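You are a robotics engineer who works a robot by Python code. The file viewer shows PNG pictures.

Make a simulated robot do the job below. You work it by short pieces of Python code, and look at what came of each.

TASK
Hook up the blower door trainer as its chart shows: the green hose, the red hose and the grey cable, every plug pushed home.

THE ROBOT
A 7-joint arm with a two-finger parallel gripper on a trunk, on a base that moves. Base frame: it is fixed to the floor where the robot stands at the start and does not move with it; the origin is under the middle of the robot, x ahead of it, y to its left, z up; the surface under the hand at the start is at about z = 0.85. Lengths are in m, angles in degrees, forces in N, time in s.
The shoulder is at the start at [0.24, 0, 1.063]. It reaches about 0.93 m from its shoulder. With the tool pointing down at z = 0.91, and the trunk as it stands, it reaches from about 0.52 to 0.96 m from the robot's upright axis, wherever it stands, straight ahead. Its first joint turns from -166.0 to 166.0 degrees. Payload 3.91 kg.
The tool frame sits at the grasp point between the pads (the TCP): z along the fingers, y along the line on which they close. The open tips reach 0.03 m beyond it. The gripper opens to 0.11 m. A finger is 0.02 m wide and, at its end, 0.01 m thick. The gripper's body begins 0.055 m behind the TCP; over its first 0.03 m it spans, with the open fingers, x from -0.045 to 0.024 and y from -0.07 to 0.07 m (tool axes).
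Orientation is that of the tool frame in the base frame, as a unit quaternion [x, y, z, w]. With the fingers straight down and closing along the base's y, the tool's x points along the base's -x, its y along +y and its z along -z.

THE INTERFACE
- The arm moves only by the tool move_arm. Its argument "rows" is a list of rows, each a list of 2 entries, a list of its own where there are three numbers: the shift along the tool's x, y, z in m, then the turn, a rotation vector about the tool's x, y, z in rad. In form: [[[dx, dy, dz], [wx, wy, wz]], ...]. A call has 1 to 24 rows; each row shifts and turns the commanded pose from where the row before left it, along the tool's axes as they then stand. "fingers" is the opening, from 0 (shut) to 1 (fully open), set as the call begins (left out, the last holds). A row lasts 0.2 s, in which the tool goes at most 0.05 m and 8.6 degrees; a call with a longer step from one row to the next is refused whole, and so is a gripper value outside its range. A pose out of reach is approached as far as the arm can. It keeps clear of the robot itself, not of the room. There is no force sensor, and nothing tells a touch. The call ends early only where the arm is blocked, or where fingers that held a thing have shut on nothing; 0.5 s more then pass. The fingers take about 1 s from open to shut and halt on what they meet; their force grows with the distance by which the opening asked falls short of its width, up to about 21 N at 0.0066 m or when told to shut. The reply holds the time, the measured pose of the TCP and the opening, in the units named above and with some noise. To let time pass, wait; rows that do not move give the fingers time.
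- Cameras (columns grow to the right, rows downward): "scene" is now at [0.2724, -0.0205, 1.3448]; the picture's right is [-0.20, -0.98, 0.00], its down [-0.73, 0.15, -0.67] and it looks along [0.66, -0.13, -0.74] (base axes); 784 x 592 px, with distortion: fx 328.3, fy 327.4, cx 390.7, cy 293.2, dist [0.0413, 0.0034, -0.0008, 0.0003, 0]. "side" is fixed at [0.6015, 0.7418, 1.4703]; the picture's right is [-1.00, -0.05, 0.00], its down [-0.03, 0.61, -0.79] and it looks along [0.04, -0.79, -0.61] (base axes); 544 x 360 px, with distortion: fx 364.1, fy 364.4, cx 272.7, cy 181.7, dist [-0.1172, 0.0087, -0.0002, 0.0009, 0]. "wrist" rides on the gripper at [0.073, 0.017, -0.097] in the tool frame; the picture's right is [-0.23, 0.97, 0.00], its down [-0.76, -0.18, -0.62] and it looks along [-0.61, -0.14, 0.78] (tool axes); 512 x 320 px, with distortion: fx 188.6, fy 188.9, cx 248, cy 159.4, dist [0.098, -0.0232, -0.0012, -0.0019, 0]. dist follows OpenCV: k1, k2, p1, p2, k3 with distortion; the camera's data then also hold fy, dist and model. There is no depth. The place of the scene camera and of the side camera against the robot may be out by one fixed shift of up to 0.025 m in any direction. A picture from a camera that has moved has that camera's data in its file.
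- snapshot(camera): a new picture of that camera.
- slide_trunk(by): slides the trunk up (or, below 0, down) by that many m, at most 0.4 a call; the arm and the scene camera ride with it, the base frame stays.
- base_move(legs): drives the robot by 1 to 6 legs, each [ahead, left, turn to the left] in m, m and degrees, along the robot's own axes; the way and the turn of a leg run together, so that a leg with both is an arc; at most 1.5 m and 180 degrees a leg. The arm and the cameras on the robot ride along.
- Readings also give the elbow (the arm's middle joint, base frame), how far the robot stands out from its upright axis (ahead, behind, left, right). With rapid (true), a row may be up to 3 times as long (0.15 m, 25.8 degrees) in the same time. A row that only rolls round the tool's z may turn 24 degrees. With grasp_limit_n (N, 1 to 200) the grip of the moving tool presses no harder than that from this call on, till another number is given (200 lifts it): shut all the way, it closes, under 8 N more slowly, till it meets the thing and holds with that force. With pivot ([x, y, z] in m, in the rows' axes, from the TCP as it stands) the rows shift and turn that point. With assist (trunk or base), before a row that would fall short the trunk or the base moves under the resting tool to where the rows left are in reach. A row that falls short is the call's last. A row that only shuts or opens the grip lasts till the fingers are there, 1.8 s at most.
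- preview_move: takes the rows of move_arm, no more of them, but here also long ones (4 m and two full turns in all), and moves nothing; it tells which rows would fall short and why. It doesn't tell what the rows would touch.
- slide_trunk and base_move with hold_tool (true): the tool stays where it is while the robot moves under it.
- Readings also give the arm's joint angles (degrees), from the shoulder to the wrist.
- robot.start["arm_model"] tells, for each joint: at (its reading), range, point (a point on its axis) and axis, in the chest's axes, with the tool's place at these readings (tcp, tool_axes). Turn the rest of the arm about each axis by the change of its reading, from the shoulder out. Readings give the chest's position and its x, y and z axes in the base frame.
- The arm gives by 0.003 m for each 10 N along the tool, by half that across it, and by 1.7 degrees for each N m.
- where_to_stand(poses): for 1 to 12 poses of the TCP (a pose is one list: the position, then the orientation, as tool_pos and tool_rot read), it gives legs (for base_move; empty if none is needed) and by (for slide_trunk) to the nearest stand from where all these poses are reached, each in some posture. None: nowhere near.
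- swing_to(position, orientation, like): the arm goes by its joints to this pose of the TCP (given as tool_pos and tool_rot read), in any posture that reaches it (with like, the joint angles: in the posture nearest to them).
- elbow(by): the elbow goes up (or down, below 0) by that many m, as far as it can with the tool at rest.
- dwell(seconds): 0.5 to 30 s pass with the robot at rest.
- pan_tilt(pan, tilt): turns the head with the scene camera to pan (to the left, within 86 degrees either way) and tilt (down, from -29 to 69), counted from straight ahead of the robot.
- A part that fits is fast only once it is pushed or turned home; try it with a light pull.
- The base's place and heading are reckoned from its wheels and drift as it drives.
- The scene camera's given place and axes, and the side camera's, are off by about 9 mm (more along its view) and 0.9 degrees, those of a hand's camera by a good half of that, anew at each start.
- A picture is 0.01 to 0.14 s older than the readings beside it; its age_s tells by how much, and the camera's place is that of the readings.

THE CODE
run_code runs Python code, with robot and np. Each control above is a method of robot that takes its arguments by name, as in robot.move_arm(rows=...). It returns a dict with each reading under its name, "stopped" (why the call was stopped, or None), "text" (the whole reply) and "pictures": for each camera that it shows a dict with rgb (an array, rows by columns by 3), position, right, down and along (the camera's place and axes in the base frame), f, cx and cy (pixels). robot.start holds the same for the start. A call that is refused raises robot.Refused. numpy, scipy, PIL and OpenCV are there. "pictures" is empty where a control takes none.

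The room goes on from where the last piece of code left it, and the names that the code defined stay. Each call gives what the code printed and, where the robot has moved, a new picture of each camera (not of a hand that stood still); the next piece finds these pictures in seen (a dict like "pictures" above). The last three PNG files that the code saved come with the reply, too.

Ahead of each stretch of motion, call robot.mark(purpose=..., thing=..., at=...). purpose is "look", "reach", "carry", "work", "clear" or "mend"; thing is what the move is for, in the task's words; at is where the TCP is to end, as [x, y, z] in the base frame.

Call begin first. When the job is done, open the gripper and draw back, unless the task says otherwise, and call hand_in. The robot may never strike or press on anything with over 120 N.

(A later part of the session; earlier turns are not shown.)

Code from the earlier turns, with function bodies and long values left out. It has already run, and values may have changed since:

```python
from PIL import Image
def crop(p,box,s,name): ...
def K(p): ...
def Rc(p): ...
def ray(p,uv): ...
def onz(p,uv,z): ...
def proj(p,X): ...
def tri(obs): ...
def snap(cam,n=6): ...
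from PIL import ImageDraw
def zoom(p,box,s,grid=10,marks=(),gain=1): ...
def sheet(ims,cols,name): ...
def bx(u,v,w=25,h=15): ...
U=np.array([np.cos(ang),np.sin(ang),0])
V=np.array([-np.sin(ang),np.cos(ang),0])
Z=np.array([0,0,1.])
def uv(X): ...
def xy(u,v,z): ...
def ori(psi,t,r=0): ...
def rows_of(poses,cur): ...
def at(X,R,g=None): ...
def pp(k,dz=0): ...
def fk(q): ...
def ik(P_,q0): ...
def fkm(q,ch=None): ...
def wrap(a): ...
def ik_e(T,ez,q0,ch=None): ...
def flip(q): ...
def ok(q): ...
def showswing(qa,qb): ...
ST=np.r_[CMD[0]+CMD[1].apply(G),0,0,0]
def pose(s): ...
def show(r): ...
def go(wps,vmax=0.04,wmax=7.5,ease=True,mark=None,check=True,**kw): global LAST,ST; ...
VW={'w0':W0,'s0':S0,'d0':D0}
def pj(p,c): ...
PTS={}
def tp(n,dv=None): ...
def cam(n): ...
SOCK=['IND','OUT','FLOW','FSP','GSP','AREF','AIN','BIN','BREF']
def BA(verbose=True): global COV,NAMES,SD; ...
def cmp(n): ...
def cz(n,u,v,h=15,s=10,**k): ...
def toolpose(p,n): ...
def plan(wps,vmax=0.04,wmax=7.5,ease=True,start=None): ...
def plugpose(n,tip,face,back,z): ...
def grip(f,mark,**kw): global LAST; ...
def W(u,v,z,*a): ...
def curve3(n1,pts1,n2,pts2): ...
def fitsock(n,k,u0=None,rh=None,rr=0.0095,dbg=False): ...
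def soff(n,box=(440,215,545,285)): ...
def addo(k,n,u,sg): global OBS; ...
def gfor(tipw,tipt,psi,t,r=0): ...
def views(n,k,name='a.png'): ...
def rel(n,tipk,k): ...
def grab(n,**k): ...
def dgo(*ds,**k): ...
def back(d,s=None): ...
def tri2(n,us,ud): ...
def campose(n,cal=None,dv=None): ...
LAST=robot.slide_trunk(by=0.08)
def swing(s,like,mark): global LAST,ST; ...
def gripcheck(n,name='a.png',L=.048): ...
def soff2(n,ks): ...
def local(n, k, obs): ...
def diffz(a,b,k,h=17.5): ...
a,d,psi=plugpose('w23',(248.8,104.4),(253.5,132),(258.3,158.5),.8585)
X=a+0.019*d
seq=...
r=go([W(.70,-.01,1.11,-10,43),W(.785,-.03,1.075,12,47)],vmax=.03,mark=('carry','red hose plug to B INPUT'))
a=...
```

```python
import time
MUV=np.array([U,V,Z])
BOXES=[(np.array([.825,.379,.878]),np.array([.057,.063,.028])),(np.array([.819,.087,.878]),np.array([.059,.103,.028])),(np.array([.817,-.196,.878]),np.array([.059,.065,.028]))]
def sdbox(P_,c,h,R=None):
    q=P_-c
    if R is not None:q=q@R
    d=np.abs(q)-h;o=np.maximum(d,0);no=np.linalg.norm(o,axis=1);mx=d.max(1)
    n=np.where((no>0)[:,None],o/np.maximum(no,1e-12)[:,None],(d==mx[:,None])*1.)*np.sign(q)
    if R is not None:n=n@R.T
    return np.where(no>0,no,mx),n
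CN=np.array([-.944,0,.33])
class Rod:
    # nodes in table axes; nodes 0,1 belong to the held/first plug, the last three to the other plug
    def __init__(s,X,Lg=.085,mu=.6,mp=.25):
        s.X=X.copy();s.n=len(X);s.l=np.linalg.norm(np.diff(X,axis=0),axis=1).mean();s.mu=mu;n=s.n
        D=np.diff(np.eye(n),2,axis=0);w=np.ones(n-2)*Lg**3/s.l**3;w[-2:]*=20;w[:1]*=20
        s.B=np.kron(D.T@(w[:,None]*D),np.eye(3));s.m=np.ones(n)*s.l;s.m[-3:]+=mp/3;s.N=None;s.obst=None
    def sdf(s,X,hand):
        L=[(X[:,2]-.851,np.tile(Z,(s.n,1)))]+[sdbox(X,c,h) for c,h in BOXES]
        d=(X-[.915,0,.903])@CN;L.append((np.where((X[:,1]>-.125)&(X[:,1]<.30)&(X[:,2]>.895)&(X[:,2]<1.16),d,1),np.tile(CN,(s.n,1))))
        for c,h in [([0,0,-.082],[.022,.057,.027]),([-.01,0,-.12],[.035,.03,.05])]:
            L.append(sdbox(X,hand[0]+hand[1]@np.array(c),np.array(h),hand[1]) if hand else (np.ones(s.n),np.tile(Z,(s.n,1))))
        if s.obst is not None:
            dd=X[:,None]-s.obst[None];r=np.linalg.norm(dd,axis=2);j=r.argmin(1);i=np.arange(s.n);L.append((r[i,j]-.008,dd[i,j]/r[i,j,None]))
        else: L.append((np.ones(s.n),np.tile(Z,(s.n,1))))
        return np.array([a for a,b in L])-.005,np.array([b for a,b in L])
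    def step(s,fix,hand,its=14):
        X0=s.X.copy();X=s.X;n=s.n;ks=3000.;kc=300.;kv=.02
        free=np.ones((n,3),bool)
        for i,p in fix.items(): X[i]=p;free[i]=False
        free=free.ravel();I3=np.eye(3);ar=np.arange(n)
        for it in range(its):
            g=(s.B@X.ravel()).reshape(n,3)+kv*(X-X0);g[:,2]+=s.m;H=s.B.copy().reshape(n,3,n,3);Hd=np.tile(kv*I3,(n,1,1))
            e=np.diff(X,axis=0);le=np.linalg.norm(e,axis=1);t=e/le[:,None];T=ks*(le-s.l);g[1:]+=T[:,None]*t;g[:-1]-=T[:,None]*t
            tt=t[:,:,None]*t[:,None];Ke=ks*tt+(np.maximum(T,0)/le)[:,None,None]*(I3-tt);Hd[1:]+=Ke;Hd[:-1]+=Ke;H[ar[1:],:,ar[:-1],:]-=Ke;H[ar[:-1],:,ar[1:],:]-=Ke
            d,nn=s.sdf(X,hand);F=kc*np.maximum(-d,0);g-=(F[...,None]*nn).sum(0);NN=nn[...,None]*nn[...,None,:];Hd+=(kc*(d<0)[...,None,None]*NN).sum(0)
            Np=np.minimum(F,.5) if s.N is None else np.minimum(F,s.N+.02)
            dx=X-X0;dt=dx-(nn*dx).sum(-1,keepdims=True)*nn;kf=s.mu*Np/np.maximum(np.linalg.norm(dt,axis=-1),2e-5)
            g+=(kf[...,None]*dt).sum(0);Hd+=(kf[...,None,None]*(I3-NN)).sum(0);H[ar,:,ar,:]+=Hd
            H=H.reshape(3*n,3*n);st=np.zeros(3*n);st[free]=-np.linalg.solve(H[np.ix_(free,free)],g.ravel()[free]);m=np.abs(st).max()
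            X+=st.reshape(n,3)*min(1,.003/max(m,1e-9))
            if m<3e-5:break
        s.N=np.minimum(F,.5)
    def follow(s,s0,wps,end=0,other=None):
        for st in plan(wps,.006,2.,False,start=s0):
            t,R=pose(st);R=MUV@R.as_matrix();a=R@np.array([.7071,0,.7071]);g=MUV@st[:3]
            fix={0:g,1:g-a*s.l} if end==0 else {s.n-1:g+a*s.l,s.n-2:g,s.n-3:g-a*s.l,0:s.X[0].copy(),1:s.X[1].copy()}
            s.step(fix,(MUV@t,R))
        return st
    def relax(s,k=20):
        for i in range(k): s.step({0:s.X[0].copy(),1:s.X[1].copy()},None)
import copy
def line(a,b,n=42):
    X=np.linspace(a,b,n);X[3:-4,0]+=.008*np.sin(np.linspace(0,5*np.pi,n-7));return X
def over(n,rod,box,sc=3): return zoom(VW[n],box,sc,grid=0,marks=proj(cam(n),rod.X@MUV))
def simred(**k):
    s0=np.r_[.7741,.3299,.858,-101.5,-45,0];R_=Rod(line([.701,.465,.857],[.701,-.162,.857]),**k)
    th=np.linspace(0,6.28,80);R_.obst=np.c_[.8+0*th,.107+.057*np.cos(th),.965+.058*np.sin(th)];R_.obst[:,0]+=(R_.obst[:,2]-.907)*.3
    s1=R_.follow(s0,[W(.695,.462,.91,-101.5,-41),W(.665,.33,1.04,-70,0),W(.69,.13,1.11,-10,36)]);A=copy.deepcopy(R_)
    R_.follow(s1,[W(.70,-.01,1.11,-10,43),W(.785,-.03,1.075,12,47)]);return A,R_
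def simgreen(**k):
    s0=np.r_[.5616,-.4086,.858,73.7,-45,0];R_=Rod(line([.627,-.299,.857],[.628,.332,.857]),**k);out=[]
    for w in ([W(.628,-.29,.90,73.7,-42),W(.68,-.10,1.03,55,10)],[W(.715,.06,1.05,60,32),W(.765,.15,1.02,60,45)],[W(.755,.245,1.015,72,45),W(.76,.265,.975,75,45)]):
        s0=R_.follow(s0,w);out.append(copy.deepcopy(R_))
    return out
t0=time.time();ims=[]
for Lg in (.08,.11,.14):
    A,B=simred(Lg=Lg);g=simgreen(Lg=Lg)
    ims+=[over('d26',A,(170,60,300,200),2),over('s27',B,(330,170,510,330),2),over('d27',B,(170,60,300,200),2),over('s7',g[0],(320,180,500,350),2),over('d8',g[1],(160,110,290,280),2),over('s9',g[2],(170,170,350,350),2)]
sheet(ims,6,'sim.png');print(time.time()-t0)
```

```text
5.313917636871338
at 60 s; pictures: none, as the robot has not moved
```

View /workdir/runs/start0/sim.png

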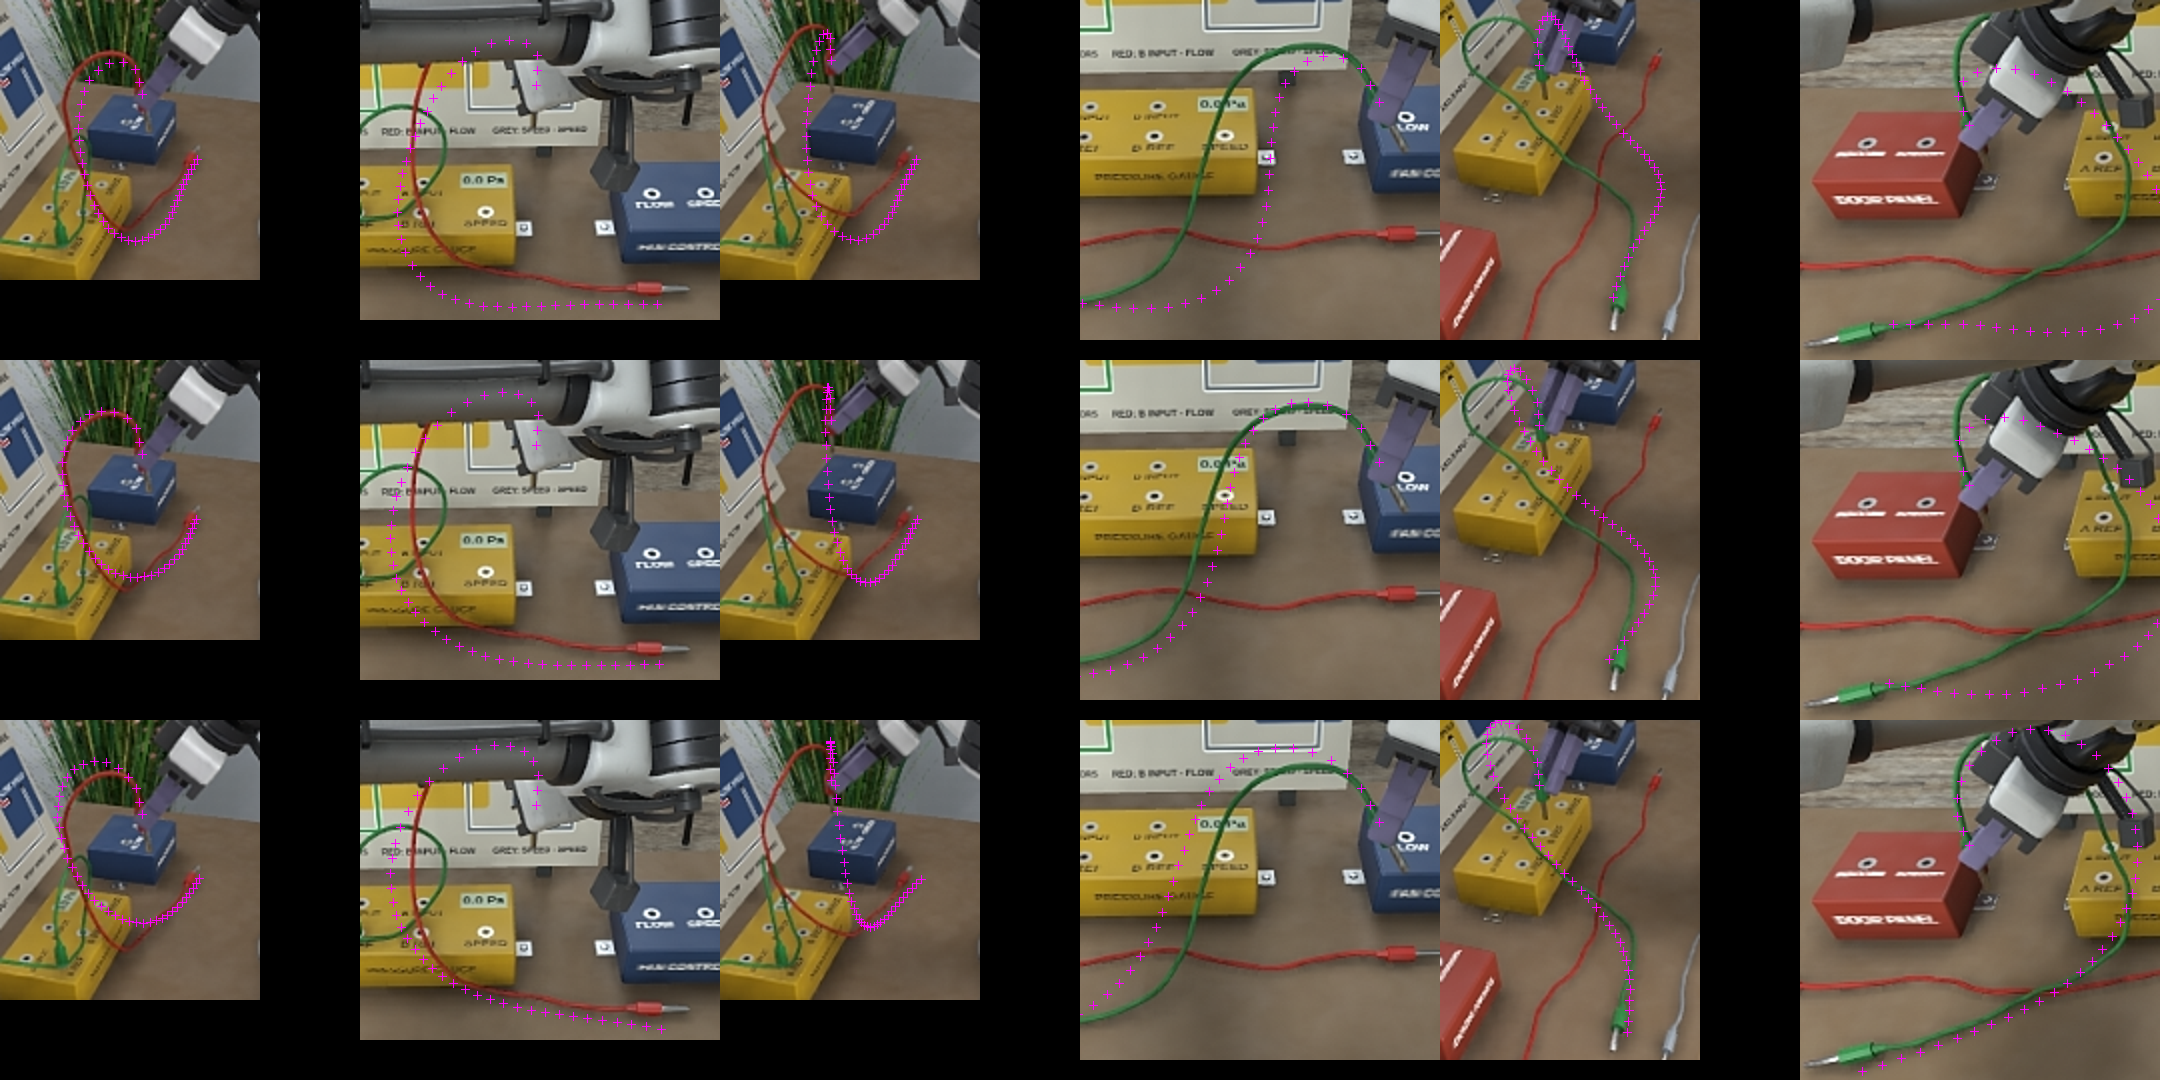

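```python
def twgrad(X):
    e=np.diff(X,axis=0);le=np.linalg.norm(e,axis=1);t=e/le[:,None];kb=2*np.cross(t[:-1],t[1:])/(1+(t[:-1]*t[1:]).sum(1))[:,None]
    ge=np.zeros_like(e);ge[:-1]+=kb/2/le[:-1,None];ge[1:]+=kb/2/le[1:,None];g=np.zeros_like(X);g[1:]+=ge;g[:-1]-=ge;return g
Rod0=Rod
class Rod(Rod0):
    def __init__(s,X,Lg=.12,gj=.7,tmax=1.,**k):
        Rod0.__init__(s,X,Lg=Lg,**k);s.kt=gj*Lg**3/.58;s.Th=0.;s.tmax=tmax
    def step(s,fix,hand,its=14):
        X0=s.X.copy();X=s.X;n=s.n;ks=3000.;kc=300.;kv=.03
        free=np.ones((n,3),bool)
        ar=np.arange(n);X+=np.clip(1-(ar-1)/10,0,1)[:,None]**2*(fix[1]-X0[1])
        if n-3 in fix: X+=np.clip(1-(n-3-ar)/10,0,1)[:,None]**2*(fix[n-3]-X0[n-3])
        for i,p in fix.items(): X[i]=p;free[i]=False
        free=free.ravel();I3=np.eye(3)
        for it in range(its):
            Th=s.Th+(twgrad((X+X0)/2)*(X-X0)).sum();tg=twgrad(X)
            g=(s.B@X.ravel()).reshape(n,3)+kv*(X-X0)+s.kt*Th*tg;g[:,2]+=s.m;H=s.B.copy().reshape(n,3,n,3);Hd=np.tile(kv*I3,(n,1,1))
            e=np.diff(X,axis=0);le=np.linalg.norm(e,axis=1);t=e/le[:,None];T=ks*(le-s.l);g[1:]+=T[:,None]*t;g[:-1]-=T[:,None]*t
            tt=t[:,:,None]*t[:,None];Ke=ks*tt+(np.maximum(T,0)/le)[:,None,None]*(I3-tt);Hd[1:]+=Ke;Hd[:-1]+=Ke;H[ar[1:],:,ar[:-1],:]-=Ke;H[ar[:-1],:,ar[1:],:]-=Ke
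            d,nn=s.sdf(X,hand);F=kc*np.maximum(-d,0);g-=(F[...,None]*nn).sum(0);NN=nn[...,None]*nn[...,None,:];Hd+=(kc*(d<0)[...,None,None]*NN).sum(0)
            Np=np.minimum(F,.5) if s.N is None else np.minimum(F,s.N+.02)
            dx=X-X0;dt=dx-(nn*dx).sum(-1,keepdims=True)*nn;kf=s.mu*Np/np.maximum(np.linalg.norm(dt,axis=-1),2e-5)
            g+=(kf[...,None]*dt).sum(0);Hd+=(kf[...,None,None]*(I3-NN)).sum(0);H[ar,:,ar,:]+=Hd
            H=H.reshape(3*n,3*n)+s.kt*np.outer(tg,tg);st=np.zeros(3*n);st[free]=-np.linalg.solve(H[np.ix_(free,free)],g.ravel()[free]);m=np.abs(st).max()
            X+=st.reshape(n,3)*min(1,.003/max(m,1e-9))
            if m<3e-5:break
        s.N=np.minimum(F,.5);s.Th+=(twgrad((X+X0)/2)*(X-X0)).sum()
        if n-3 not in fix: s.Th=float(np.clip(s.Th,-s.tmax,s.tmax))
    def follow(s,s0,wps,end=0,a_t=(.7071,0,.7071)):
        Rp=pose(s0)[1]
        for st in plan(wps,.005,2.,False,start=s0):
            t,Rq=pose(st);R=MUV@Rq.as_matrix();a=R@np.array(a_t);g=MUV@st[:3]
            s.Th+=(Rp.inv()*Rq).as_rotvec()@np.array(a_t);Rp=Rq
            fix={0:g,1:g-a*s.l} if end==0 else {s.n-1:g+a*s.l,s.n-2:g,s.n-3:g-a*s.l,0:s.X[0].copy(),1:s.X[1].copy()}
            s.step(fix,(MUV@t,R))
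        return st
t0=time.time();ims=[]
for k in (dict(Lg=.11,gj=.7,tmax=9,mu=.5),dict(Lg=.11,gj=.7,tmax=3,mu=.5),dict(Lg=.11,gj=.3,tmax=9,mu=.5),dict(Lg=.125,gj=.4,tmax=4,mu=.4)):
    A,B=simred(**k);g=simgreen(**k);print(k,np.degrees([A.Th,B.Th]+[x.Th for x in g]).round())
    ims+=[over('d26',A,(170,60,300,200),2),over('s27',B,(330,170,510,330),2),over('d27',B,(170,60,300,200),2),over('s7',g[0],(320,180,500,350),2),over('d8',g[1],(160,110,290,280),2),over('s9',g[2],(170,170,350,350),2)]
sheet(ims,6,'sim.png');print(time.time()-t0)
```

```text
{'Lg': 0.11, 'gj': 0.7, 'tmax': 9, 'mu': 0.5} [  95.  237.  -73. -128. -161.]
{'Lg': 0.11, 'gj': 0.7, 'tmax': 3, 'mu': 0.5} [  95.  172.  -73. -128. -161.]
{'Lg': 0.11, 'gj': 0.3, 'tmax': 9, 'mu': 0.5} [ 104.  267.  -76. -207. -407.]
{'Lg': 0.125, 'gj': 0.4, 'tmax': 4, 'mu': 0.4} [  91.  229.  -63. -197. -229.]
12.14867639541626
at 60 s; pictures: none, as the robot has not moved
```

View /workdir/runs/start0/sim.png

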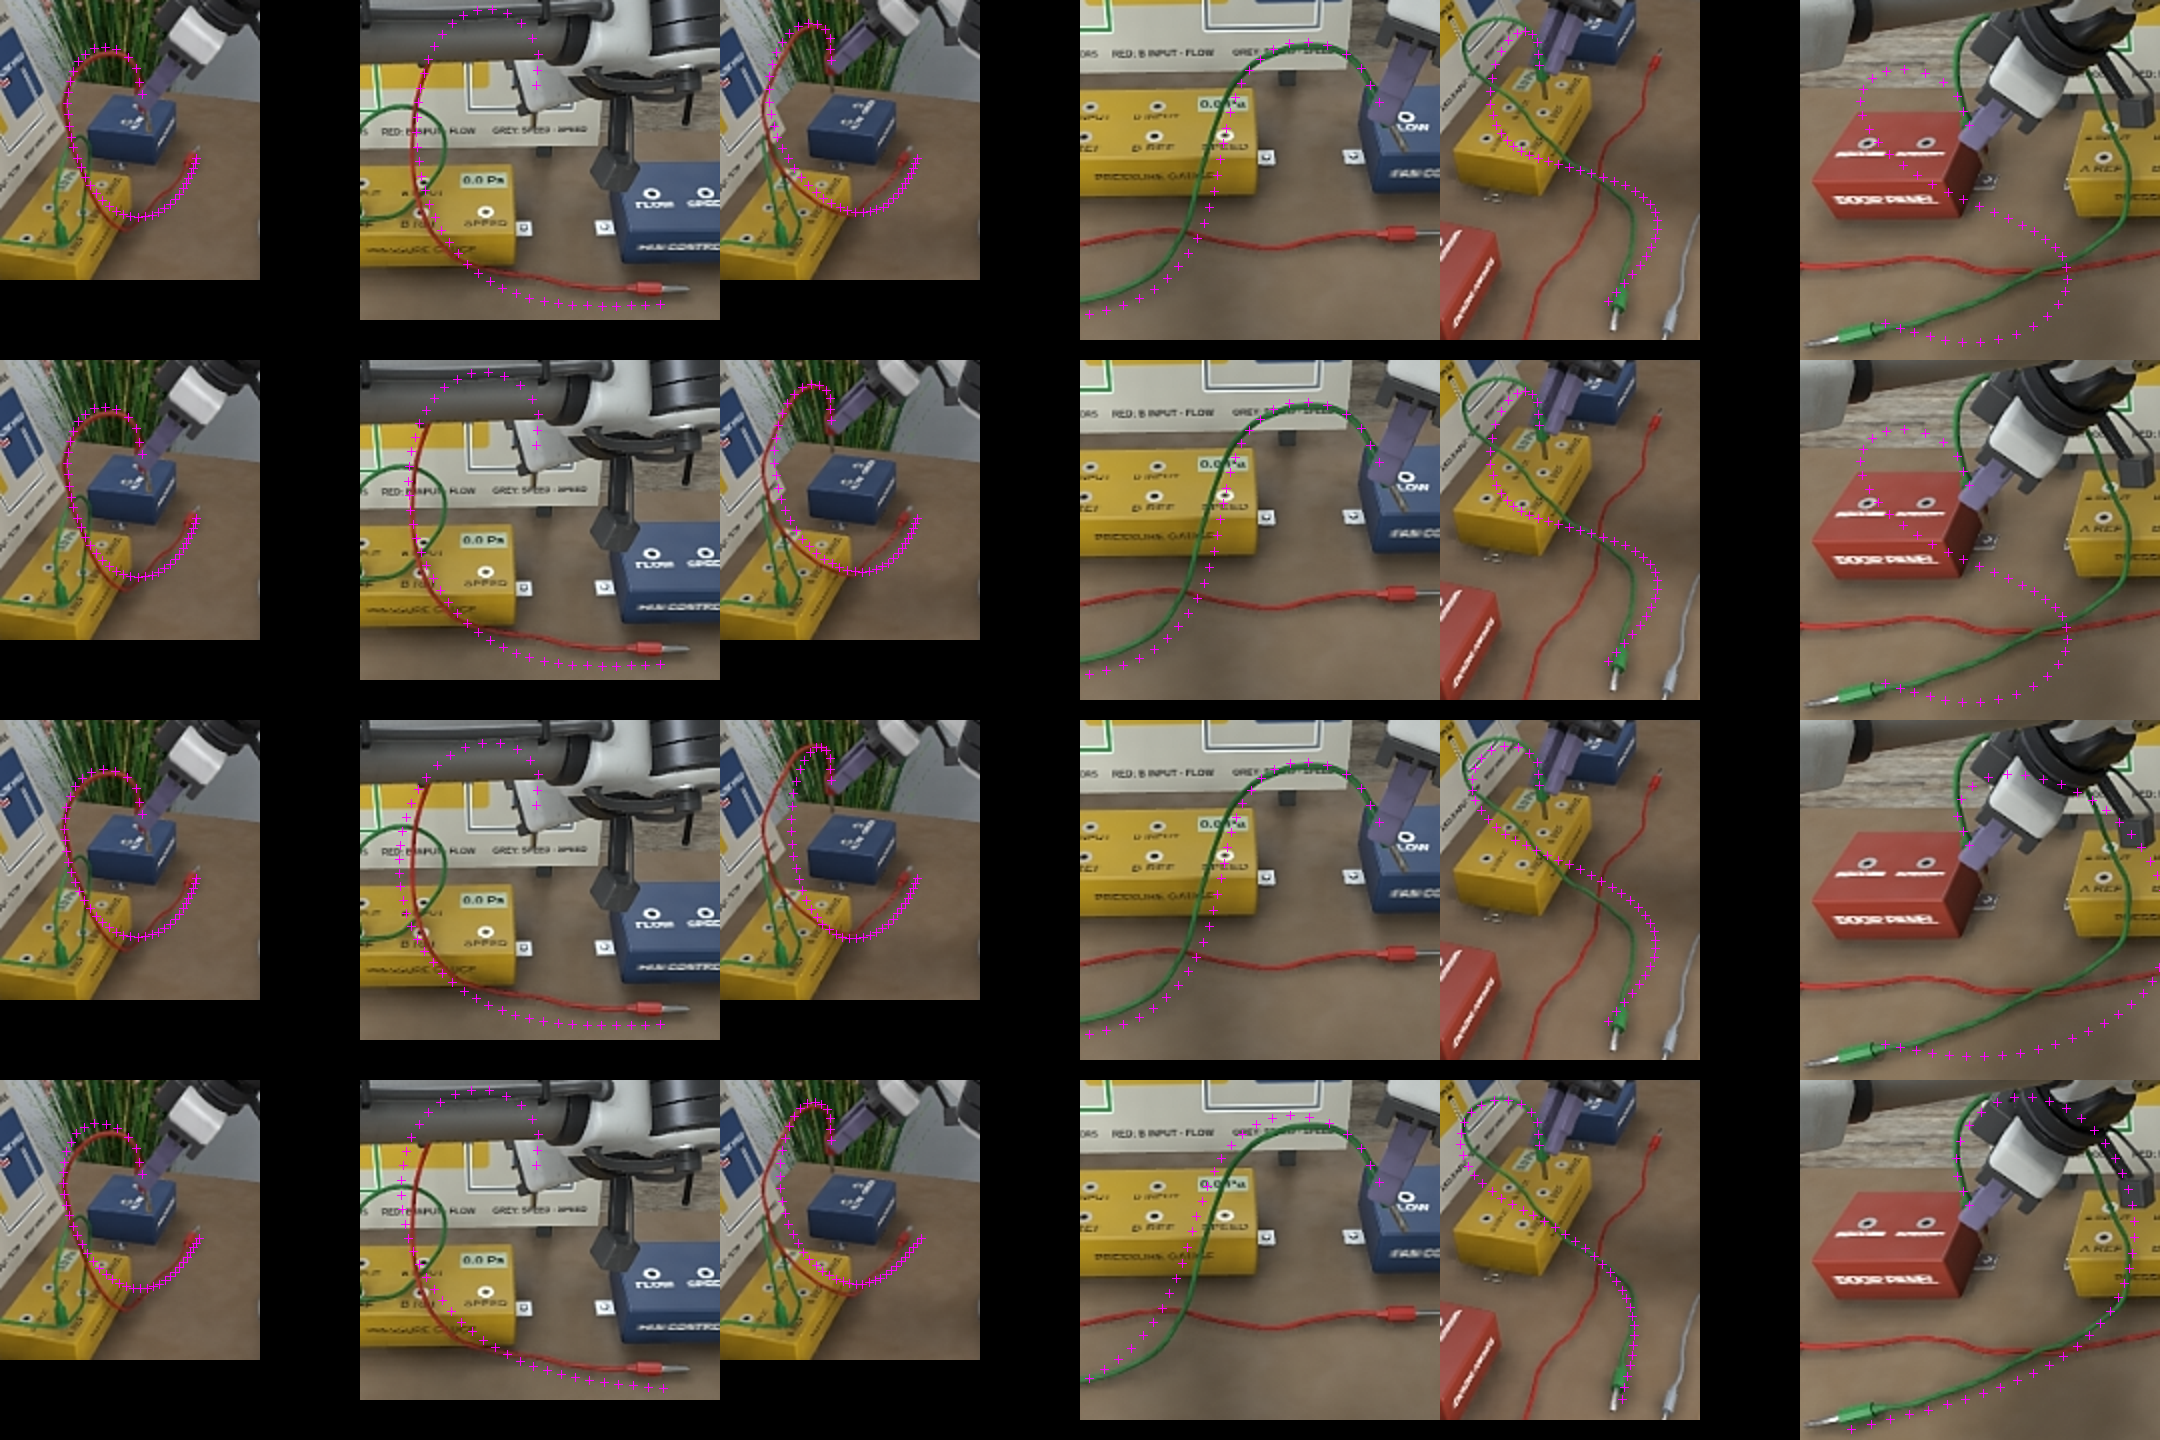

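```python
def topview(rods,title='',hands=()):
    S_=900;im=Image.new('RGB',(600,760),'white');d=ImageDraw.Draw(im)
    f=lambda p:((0.3-p[1])*S_,(1.0-p[0])*S_);g=lambda p:((0.3-p[1])*S_,755-(p[2]-.85)*S_)
    for c,h in BOXES:
        d.rectangle([f(c+h),f(c-h)],outline='gray');d.rectangle([g(c+h),g(c-h)],outline='gray')
    d.line([f([.915,.3]),f([.915,-.125])],fill='black');d.line([f([.52,.3]),f([.52,-.4])],fill='brown')
    for k in SOCK: x,y=f(uv(PTS[k]));d.ellipse([x-5,y-5,x+5,y+5],outline='black')
    if rods[0].obst is not None:
        for p in rods[0].obst: d.point(f(p),fill='green');d.point(g(p),fill='green')
    for r_,c in zip(rods[::-1],['red','blue','orange','pink','cyan','yellow']):
        for h in (f,g): d.line([h(p) for p in r_.X],fill=c,width=2);d.line([h(p) for p in r_.X[-3:]],fill=c,width=8)
    d.text((5,5),title,fill='black');return im
def coil(lean=0.):
    th=np.linspace(0,6.28,80);o=np.c_[.797+0*th,.107+.057*np.cos(th),.965+.058*np.sin(th)];o[:,0]+=(o[:,2]-.907)*lean;return o
KP=dict(Lg=.118,gj=.6,tmax=3.6,mu=.4)
_,B27=simred(**KP)
cands={
'A':[[W(.80,.02,1.17,25,45)],[W(.845,.09,1.14,50,45)],[W(.848,.09,1.03,78,45),W(.848,.09,.965,78,45)]],
'B':[[W(.785,-.04,1.2,12,45)],[W(.85,0,1.1,30,45)],[W(.85,.04,1.0,70,45),W(.848,.09,.965,78,45)]],
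'C':[[W(.78,-.17,1.07,12,45)],[W(.83,-.10,.99,40,45)],[W(.85,.0,.975,75,45),W(.848,.09,.965,78,45)]],
'D':[[W(.82,-.17,1.0,0,45)],[W(.82,-.171,.965,-10,45)],[W(.82,-.171,.925,-10,45)]],
'E':[[W(.85,-.07,1.13,12,45)],[W(.87,.04,1.10,30,50)],[W(.85,.09,1.03,70,45),W(.848,.09,.965,78,45)]],
'F':[[W(.83,.0,1.05,40,45)],[W(.85,.05,1.0,70,45)],[W(.848,.09,.965,78,45)]],
}
def tryc(base,cands,s0,name,end=0,ob=None,cols=3):
    ims=[];out={}
    for k,c in cands.items():
        R_=copy.deepcopy(base);s=s0.copy();L=[copy.deepcopy(R_)]
        if ob is not None:R_.obst=ob
        for w in c: s=R_.follow(s,w,end);L.append(copy.deepcopy(R_))
        ims.append(topview(L,k));out[k]=(R_,s)
    sheet(ims,cols,name);return out
out=tryc(B27,cands,ST,'sim.png')
```

```text
at 60 s; pictures: sim.png
```

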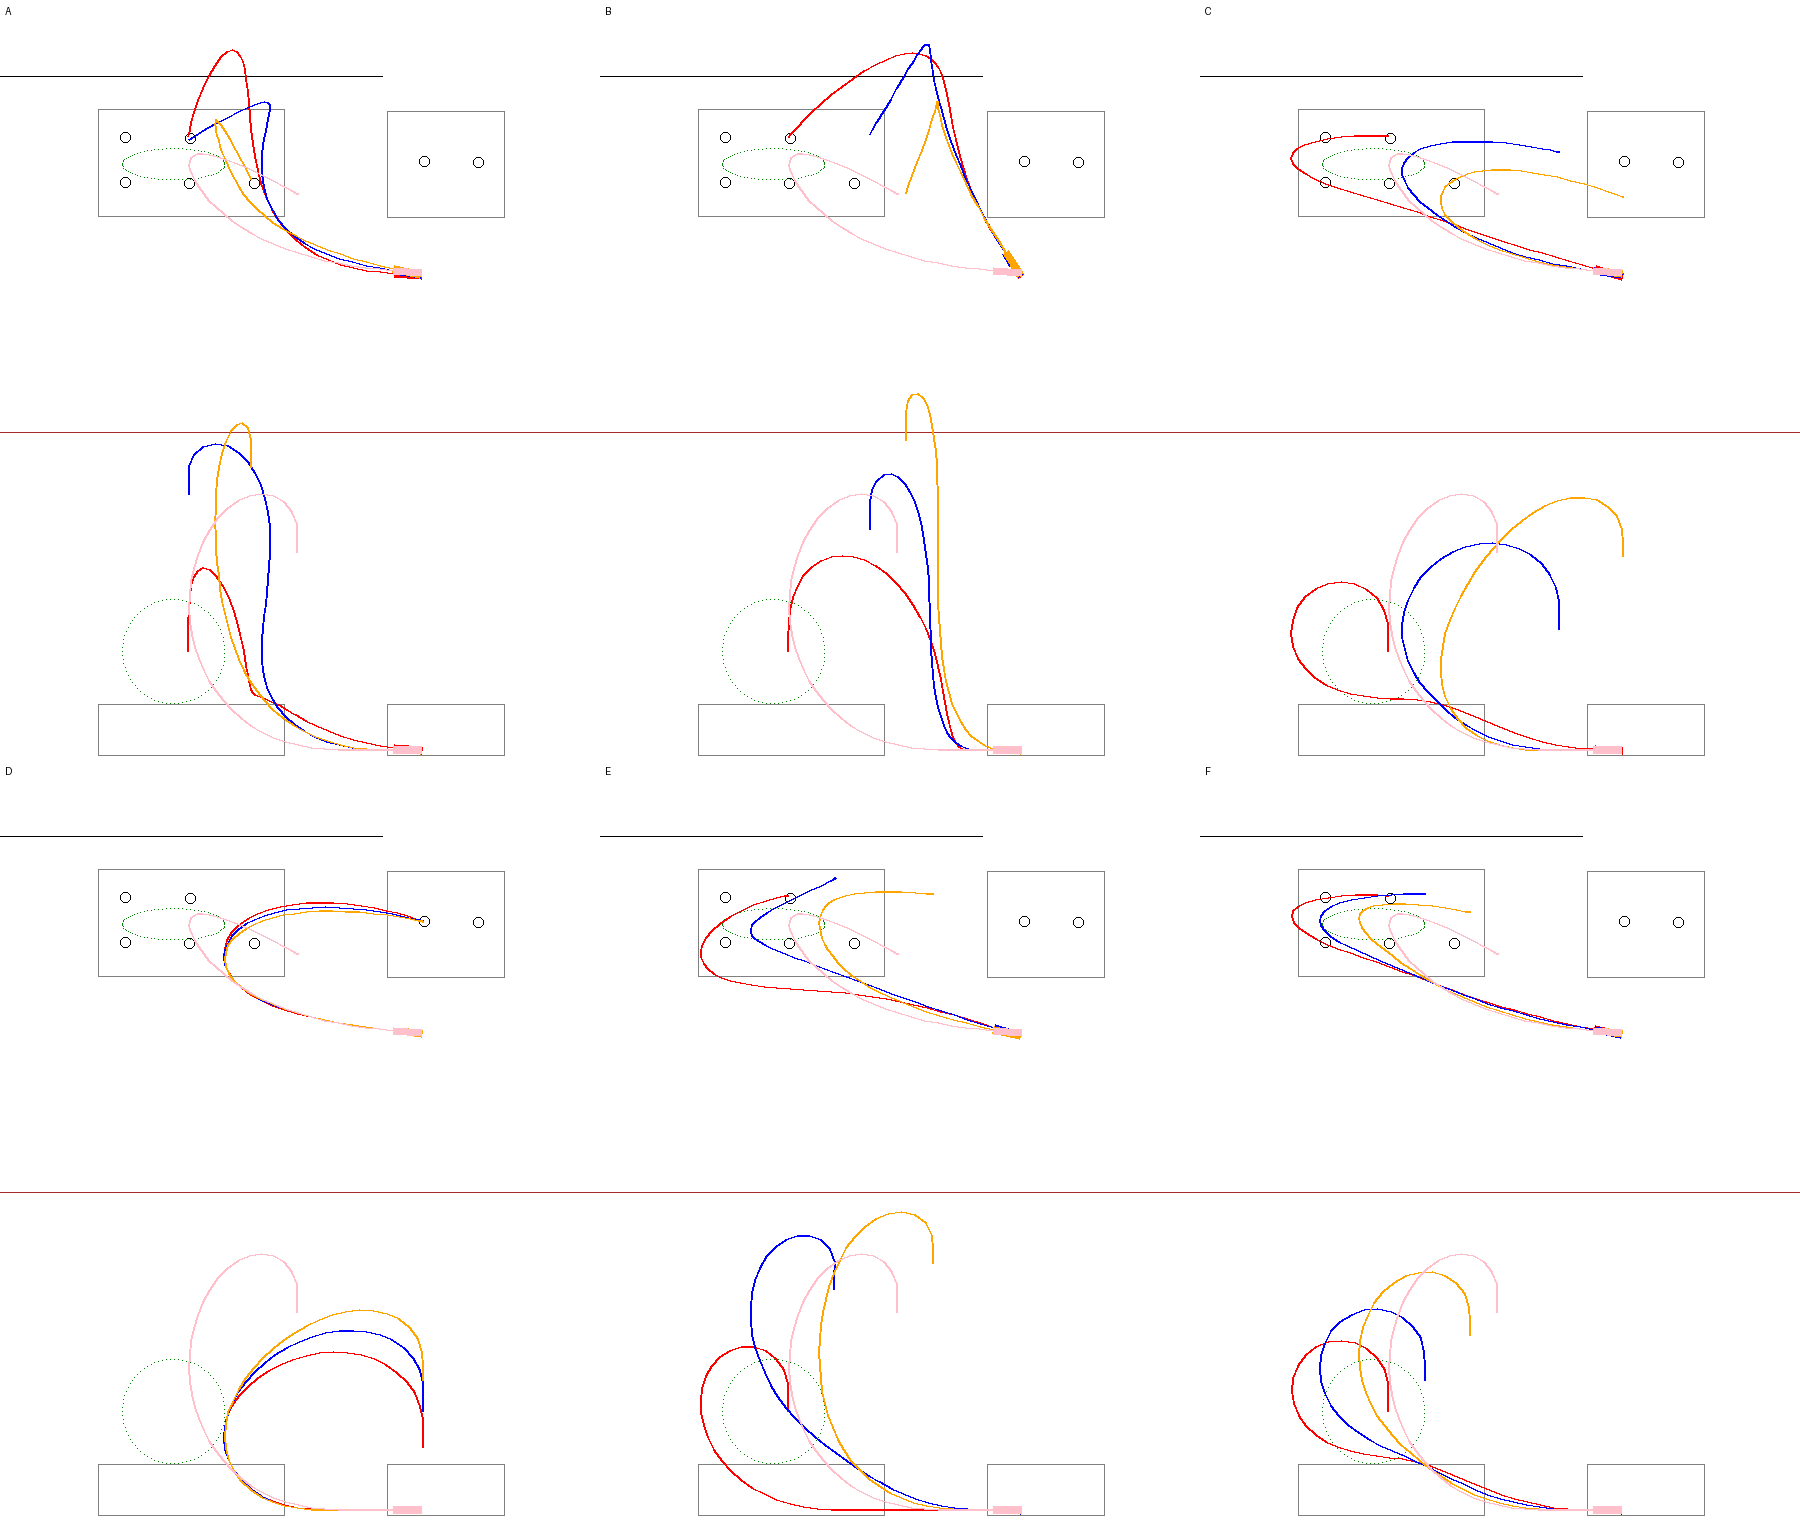

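View /workdir/runs/start0/sim.png

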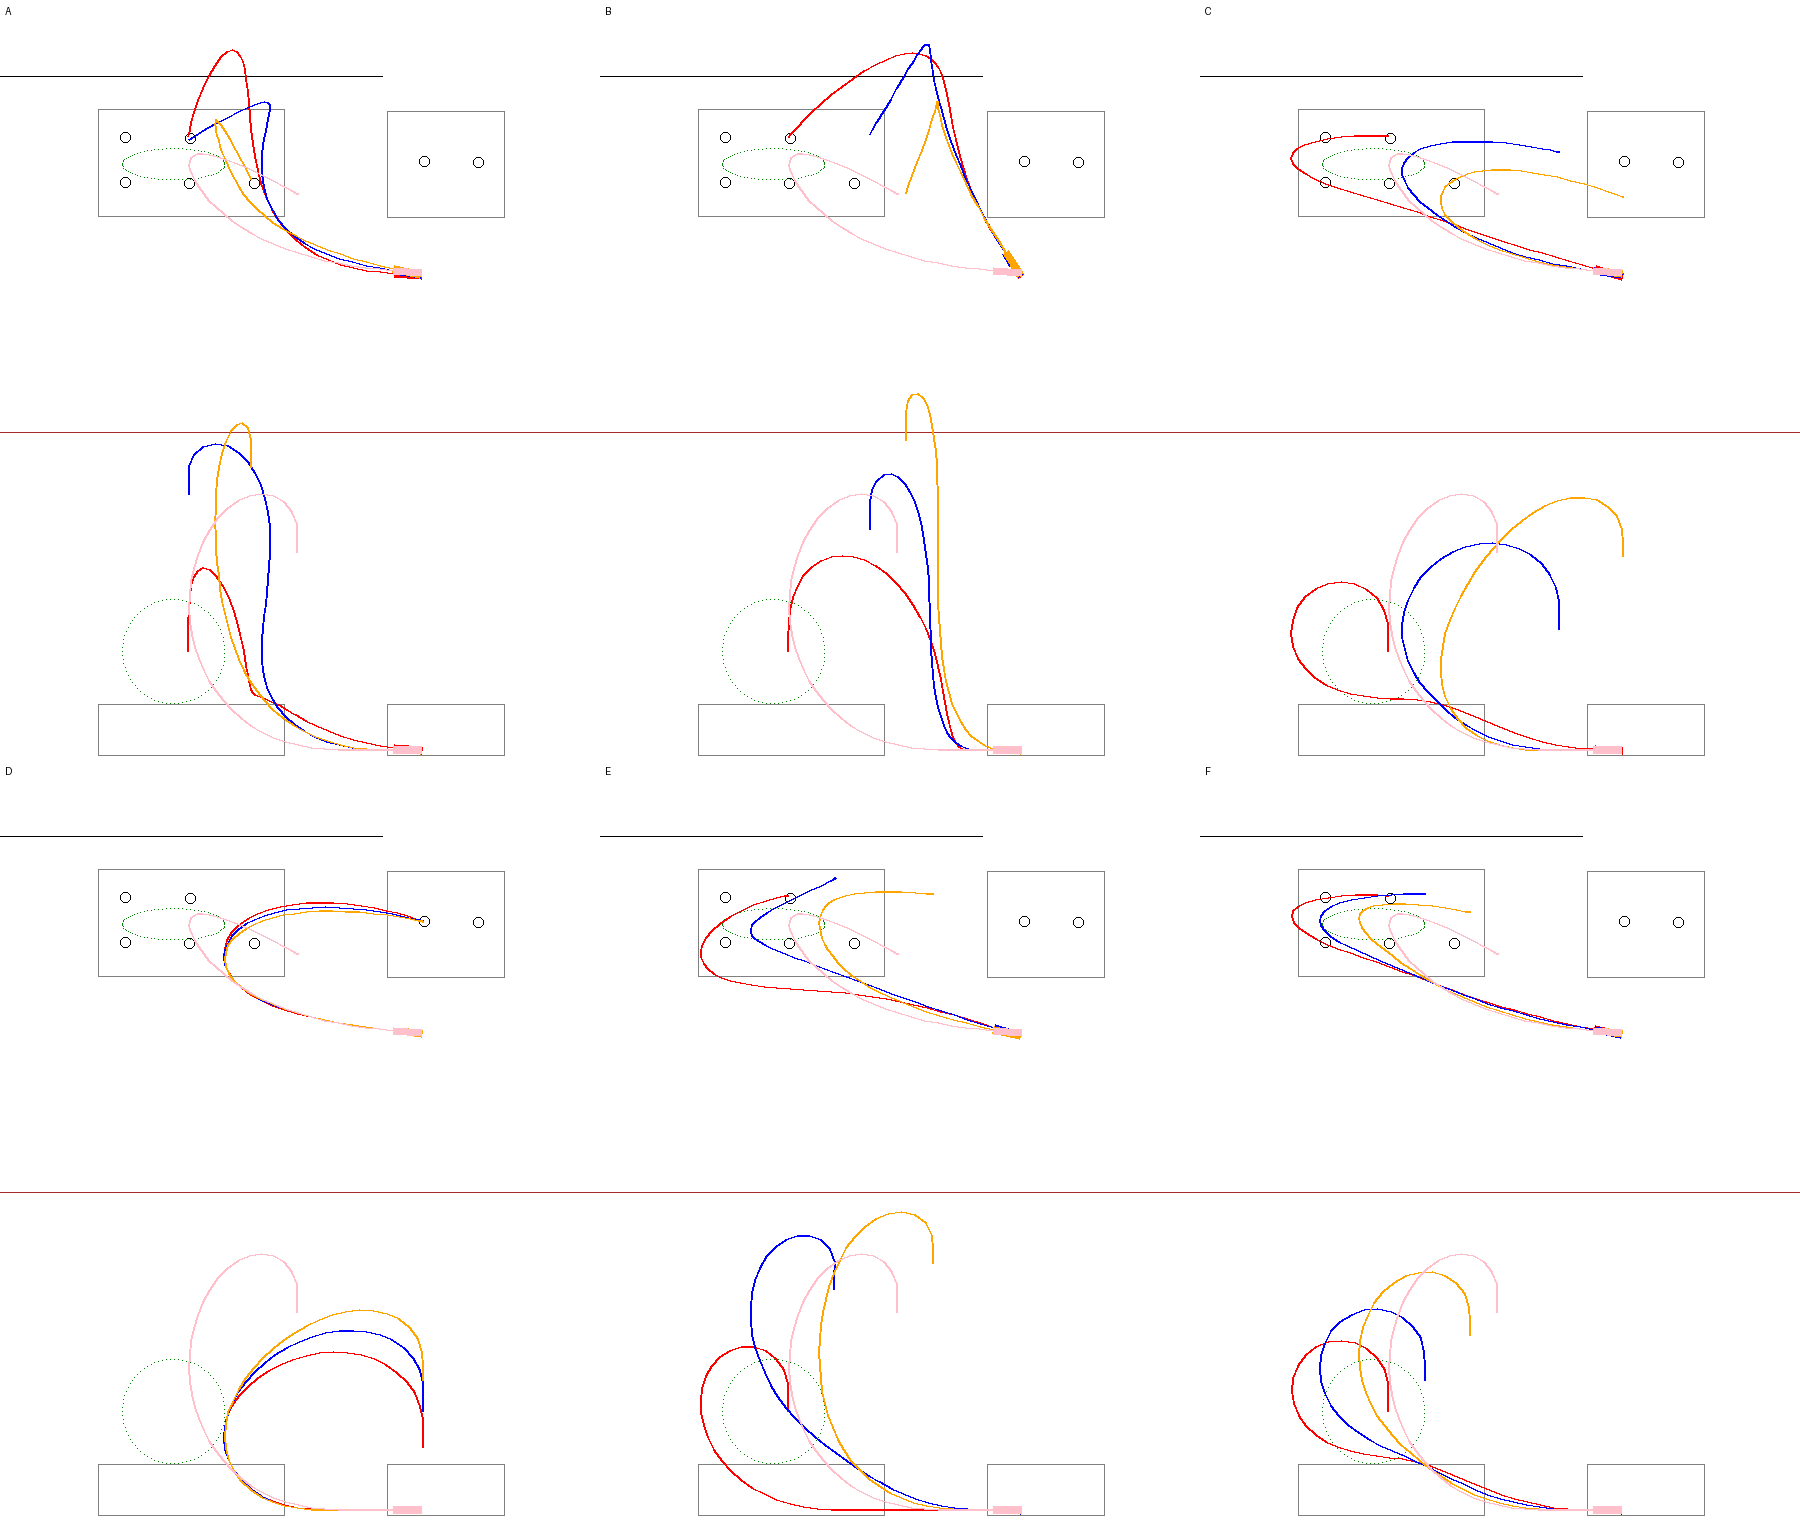

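```python
wp=[W(.785,-.01,1.185,14,45),W(.83,.055,1.14,40,45)]
R28=copy.deepcopy(B27);R28.follow(ST.copy(),wp)
r=go(wp,vmax=.025,mark=('carry','red hose plug to B INPUT'))
if r:
    grab(28)
    sheet([over('s28',R28,(290,100,540,380)),over('d28',R28,(140,20,310,260))],2,'a.png')
```

```text
stopped: None | t 62.9 | err mm [-0.3  0.6 -0. ] deg [ 0.05 -0.15 -0.25] | grip 0.0128
  q [-28.0, 112.2, 86.0, 98.1, -69.2, -105.1, -104.6] elbow [0.5516, 0.1255, 1.2822] chest [0.1402, -0.0, 1.1423] ST [ 0.8261 -0.0972  1.14   40.     45.      0.    ]
28 tool [-0.3  0.6 -0. ] [ 0.05 -0.15 -0.25] cam [-0.1  0.2  1. ] [ 0.08 -0.06 -0.13] fk [ 0.2 -0.1 -0.7] [ 0.12 -0.11 -0.13]
at 63 s; pictures: scene, wrist, side, a.png
```

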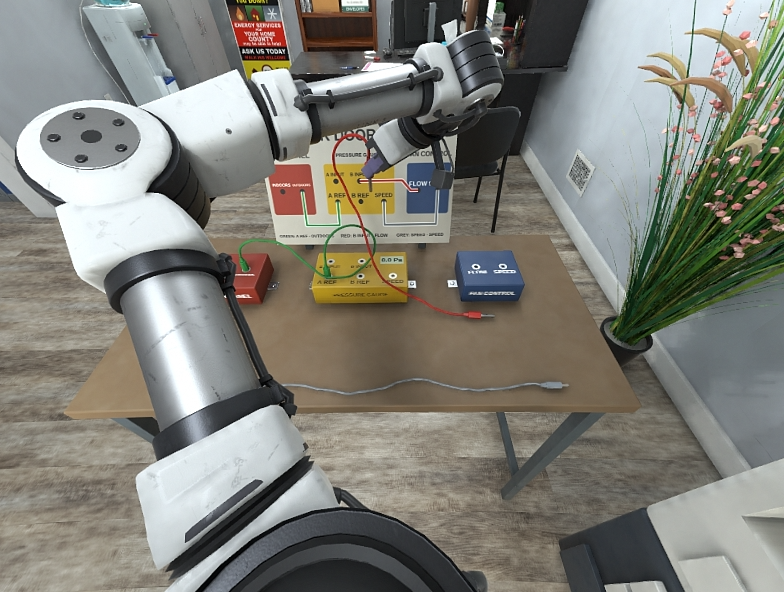

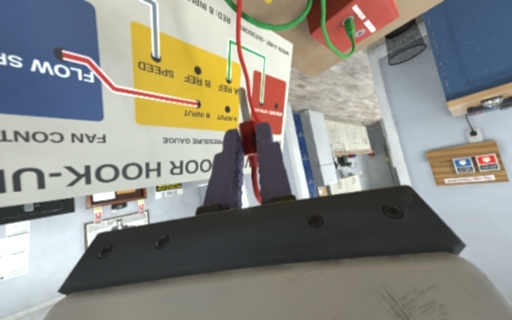

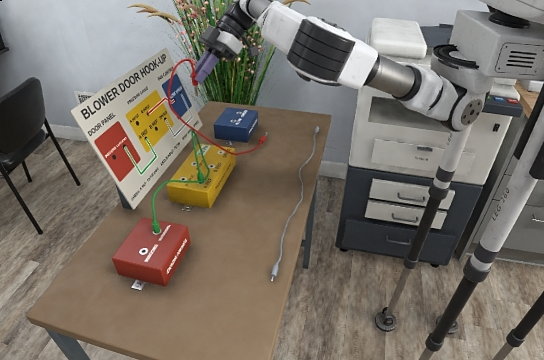

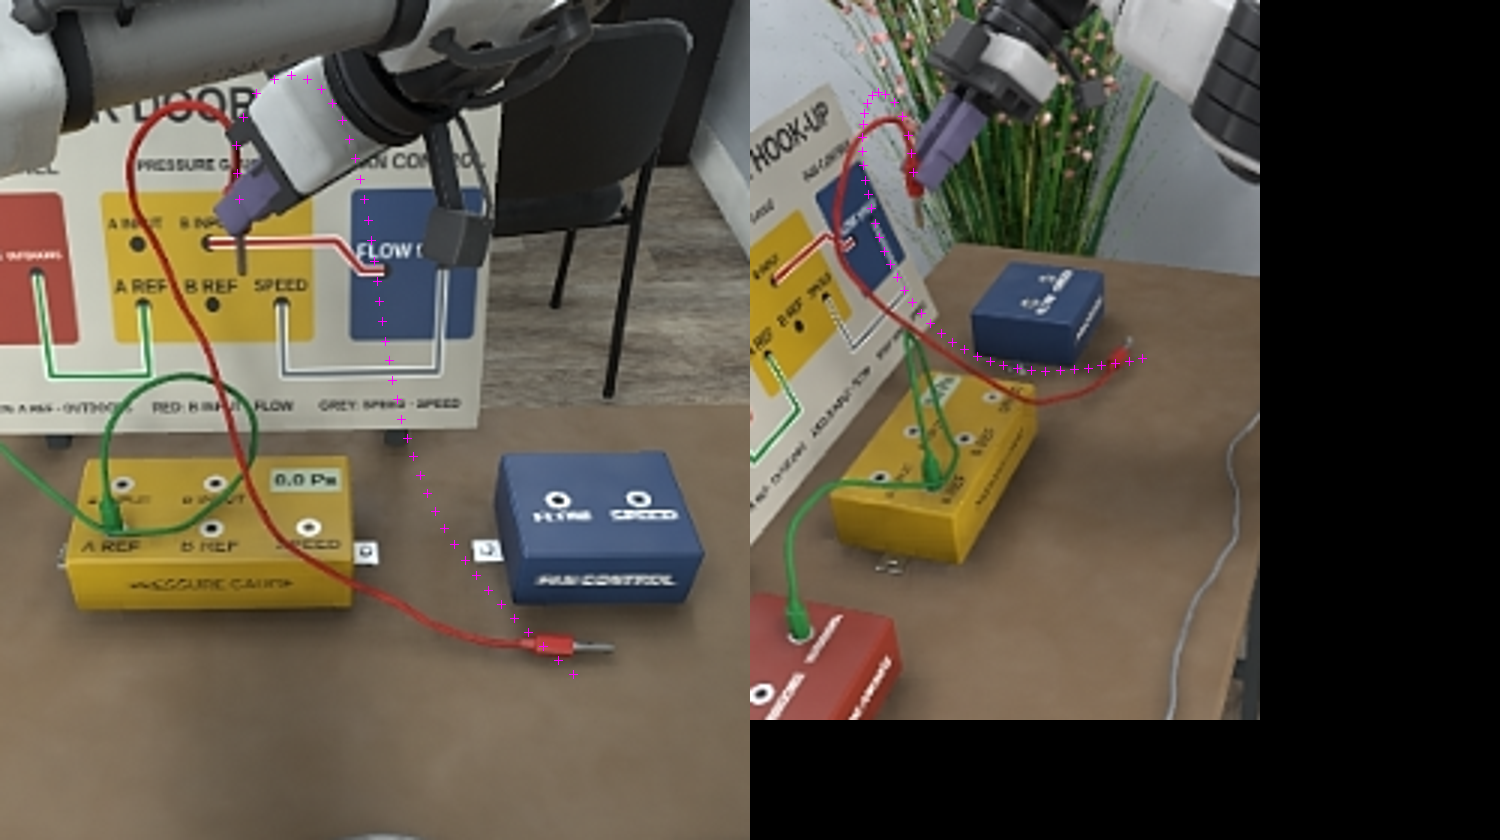

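```python
sheet([zoom(VW['s28'],(300,120,440,320),6),zoom(VW['d28'],(160,50,270,200),8)],2,'a.png')
soff2('s28',['FLOW','FSP'])
```

```text
s28 off [[-0.1, 0.31], [-0.14, 0.33]]
at 63 s; pictures: a.png
```

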